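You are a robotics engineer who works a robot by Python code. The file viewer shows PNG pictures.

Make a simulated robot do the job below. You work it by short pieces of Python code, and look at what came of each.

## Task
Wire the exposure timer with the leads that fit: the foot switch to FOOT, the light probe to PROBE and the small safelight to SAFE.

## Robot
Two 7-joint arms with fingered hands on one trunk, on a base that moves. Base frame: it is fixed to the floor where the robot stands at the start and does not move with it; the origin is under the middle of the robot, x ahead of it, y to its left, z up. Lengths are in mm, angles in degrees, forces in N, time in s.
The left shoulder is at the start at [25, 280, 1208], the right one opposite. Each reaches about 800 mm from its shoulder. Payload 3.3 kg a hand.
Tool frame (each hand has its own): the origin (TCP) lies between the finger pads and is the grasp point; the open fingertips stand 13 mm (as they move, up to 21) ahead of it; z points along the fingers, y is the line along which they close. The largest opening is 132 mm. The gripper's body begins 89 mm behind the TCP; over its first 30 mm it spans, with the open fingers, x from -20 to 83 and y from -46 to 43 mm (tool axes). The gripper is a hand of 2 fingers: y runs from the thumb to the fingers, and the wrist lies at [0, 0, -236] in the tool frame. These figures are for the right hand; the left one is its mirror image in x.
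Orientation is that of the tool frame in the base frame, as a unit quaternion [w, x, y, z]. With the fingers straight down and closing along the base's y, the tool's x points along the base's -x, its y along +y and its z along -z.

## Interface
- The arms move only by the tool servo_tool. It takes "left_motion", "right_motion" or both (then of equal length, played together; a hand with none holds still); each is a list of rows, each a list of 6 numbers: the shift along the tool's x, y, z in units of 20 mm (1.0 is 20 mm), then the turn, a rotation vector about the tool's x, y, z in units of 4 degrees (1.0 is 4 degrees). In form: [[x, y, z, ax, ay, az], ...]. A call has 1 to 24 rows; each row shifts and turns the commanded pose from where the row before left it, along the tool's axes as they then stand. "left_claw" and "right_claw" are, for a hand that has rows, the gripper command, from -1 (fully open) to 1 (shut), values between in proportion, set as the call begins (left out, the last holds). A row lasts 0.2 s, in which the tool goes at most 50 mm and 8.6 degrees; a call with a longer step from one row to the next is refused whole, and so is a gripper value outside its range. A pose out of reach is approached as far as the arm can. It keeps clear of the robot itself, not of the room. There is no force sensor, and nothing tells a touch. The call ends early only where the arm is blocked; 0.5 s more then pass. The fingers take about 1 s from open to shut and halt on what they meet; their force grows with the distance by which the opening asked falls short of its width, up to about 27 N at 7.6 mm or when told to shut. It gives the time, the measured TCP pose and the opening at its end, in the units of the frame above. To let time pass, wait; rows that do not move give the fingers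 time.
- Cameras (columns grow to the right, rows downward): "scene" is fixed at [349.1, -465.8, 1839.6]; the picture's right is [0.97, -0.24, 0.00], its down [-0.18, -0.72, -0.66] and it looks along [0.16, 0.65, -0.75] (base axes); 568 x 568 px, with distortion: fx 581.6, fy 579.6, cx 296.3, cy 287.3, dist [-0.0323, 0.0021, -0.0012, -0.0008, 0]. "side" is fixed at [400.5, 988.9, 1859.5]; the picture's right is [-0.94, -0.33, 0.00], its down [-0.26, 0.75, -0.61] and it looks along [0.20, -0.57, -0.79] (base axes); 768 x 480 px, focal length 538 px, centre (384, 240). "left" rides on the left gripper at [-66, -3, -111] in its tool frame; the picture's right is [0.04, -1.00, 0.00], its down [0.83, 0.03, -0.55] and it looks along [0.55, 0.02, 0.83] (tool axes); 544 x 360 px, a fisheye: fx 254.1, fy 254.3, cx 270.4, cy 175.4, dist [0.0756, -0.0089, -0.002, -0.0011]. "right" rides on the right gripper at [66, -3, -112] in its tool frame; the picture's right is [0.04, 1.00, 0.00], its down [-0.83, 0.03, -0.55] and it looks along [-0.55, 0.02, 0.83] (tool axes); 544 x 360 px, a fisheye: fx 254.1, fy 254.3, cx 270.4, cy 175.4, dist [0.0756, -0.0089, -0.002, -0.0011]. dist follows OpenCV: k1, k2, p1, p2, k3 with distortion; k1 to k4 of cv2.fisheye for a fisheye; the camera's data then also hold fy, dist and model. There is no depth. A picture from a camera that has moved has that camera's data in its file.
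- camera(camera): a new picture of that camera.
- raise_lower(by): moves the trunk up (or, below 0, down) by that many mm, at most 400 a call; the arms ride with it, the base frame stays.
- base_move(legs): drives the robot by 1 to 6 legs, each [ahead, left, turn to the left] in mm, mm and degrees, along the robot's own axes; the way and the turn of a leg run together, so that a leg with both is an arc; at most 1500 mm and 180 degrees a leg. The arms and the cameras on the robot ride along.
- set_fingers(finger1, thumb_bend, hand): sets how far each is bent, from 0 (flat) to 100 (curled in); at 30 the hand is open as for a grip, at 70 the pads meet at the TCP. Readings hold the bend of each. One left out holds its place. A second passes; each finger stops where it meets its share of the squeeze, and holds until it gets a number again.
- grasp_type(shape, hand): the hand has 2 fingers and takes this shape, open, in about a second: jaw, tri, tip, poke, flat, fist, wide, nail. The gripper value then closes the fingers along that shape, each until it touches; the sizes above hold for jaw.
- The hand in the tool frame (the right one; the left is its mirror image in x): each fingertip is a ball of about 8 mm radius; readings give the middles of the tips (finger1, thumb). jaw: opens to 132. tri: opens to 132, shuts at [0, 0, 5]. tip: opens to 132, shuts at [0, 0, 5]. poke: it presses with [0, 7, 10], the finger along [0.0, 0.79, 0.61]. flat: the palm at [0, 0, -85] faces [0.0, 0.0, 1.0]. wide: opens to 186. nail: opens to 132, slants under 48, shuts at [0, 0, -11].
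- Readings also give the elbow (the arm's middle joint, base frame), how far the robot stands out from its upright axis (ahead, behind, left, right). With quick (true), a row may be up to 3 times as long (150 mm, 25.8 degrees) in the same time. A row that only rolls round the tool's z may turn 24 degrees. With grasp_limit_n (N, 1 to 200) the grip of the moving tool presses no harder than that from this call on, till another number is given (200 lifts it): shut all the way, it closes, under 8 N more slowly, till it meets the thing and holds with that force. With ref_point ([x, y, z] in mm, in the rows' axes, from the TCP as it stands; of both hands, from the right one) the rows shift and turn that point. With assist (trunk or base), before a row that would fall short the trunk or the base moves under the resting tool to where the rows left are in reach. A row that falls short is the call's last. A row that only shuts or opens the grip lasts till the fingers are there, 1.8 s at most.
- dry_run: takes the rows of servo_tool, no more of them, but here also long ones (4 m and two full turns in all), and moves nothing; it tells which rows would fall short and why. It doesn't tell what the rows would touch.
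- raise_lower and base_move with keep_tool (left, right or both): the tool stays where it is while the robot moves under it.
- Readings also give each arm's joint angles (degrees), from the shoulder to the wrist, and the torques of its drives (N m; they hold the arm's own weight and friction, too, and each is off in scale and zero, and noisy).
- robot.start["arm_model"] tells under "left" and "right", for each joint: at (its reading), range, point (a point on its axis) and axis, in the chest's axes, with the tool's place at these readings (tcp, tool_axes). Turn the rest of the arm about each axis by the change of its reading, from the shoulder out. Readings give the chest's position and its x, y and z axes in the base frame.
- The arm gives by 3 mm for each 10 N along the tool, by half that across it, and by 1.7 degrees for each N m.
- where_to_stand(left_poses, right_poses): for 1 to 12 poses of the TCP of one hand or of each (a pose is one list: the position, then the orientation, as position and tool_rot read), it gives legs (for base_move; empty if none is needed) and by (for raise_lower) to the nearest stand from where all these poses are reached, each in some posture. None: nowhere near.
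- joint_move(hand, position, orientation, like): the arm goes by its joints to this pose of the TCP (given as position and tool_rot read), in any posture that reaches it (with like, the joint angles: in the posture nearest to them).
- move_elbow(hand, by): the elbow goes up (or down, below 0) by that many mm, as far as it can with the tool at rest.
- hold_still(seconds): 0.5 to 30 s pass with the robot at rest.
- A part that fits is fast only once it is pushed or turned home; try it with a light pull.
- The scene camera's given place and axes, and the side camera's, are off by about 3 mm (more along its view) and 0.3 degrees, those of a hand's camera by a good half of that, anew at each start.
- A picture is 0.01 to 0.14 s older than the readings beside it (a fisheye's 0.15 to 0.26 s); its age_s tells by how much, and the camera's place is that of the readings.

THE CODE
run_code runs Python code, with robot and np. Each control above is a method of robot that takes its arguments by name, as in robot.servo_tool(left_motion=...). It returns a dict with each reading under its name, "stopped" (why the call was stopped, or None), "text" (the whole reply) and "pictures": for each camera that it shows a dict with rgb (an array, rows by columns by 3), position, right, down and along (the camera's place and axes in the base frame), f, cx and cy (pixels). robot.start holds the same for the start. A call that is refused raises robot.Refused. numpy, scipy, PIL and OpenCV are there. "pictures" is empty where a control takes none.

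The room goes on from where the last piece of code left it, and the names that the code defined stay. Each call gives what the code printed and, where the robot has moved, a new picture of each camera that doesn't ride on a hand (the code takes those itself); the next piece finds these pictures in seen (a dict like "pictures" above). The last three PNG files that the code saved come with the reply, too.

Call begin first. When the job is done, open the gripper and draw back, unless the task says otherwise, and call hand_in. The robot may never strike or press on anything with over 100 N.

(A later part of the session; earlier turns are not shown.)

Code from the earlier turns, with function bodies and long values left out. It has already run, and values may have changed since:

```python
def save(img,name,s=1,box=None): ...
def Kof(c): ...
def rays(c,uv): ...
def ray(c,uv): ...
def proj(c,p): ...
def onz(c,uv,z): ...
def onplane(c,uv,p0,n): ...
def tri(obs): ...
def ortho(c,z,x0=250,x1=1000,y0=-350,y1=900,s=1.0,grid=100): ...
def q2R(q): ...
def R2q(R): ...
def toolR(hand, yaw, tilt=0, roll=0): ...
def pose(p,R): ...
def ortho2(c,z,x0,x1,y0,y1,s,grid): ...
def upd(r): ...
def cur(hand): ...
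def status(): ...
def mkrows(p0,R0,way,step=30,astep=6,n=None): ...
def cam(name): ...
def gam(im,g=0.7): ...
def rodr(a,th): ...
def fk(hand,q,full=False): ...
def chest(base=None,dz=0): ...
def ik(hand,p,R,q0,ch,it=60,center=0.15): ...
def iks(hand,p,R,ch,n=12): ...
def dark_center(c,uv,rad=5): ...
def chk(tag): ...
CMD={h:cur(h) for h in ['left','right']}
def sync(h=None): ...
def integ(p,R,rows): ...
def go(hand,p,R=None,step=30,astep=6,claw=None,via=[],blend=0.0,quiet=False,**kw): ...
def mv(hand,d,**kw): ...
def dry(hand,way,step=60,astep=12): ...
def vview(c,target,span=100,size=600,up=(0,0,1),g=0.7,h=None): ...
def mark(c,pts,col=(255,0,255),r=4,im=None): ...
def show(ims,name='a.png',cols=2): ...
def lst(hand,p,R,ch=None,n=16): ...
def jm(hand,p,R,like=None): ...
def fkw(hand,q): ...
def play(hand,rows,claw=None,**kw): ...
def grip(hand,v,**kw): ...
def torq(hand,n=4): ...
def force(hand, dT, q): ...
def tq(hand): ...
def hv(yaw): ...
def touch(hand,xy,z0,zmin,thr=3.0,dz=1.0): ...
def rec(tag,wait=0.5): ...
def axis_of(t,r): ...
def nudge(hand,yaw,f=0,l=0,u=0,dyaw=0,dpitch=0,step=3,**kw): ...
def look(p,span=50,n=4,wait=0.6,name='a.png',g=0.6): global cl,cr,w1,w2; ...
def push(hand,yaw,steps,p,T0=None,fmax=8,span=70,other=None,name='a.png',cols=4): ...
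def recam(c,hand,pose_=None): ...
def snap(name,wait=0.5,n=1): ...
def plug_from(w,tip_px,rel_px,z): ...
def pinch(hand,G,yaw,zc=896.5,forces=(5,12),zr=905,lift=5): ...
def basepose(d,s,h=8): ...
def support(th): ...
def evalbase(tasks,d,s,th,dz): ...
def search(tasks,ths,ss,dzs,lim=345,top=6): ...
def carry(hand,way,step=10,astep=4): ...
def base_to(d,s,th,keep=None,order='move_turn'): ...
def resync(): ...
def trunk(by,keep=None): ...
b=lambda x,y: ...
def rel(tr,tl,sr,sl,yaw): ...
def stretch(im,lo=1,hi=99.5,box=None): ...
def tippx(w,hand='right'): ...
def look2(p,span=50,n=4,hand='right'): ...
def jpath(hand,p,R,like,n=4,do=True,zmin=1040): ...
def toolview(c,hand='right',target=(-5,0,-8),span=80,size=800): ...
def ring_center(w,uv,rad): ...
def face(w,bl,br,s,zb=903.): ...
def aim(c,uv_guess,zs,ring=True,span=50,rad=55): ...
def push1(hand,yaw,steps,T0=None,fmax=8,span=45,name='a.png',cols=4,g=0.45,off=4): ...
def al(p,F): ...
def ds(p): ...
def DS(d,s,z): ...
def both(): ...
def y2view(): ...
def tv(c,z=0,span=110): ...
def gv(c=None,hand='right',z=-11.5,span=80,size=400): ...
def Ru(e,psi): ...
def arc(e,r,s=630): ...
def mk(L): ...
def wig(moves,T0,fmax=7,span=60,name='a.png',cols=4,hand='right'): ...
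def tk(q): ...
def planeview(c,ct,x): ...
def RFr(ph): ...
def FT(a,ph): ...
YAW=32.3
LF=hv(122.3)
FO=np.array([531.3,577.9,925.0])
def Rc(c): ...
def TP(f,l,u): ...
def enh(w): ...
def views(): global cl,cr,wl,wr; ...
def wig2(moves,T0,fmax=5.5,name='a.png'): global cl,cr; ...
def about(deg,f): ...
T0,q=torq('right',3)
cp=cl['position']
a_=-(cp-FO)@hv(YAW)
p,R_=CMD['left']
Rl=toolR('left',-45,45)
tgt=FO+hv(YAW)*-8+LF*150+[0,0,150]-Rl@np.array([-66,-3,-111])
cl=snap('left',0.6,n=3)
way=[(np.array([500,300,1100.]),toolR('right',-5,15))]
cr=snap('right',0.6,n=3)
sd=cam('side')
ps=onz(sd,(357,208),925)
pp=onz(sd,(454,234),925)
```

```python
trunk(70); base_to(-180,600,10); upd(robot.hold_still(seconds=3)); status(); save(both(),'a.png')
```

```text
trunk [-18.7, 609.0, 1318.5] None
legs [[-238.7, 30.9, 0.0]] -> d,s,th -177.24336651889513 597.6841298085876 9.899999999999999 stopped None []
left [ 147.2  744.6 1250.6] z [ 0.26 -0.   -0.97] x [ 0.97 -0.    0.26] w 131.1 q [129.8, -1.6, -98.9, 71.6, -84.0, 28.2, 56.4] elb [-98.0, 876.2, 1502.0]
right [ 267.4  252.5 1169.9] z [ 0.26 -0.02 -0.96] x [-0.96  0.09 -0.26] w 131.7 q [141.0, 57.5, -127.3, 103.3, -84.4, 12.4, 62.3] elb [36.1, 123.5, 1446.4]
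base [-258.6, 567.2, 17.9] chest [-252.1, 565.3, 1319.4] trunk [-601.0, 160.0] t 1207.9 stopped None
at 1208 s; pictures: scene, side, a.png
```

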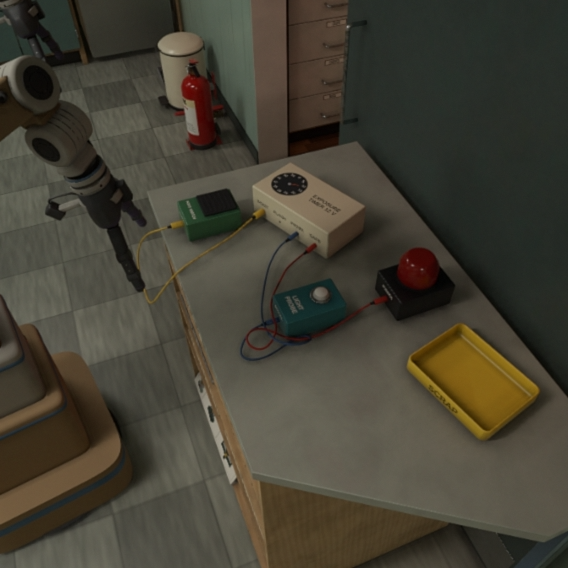

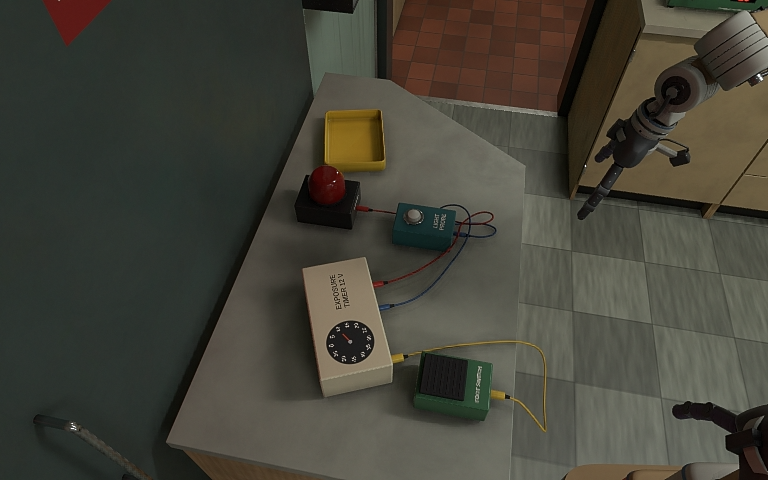

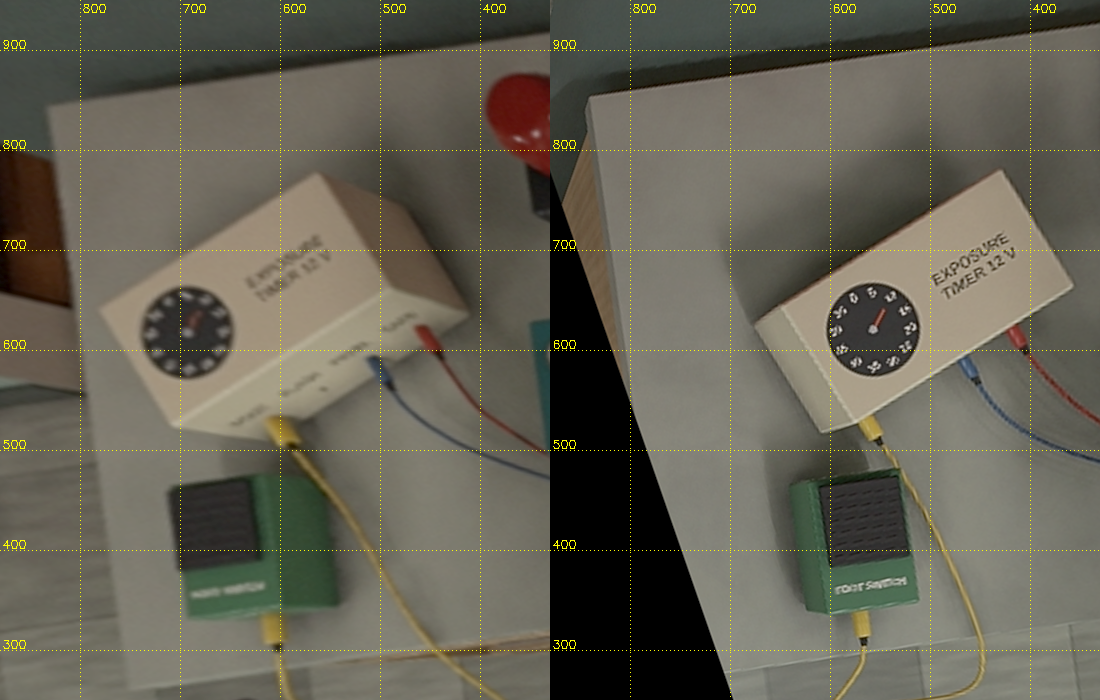

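Request:
hand_in()

```text
Handed in.
```

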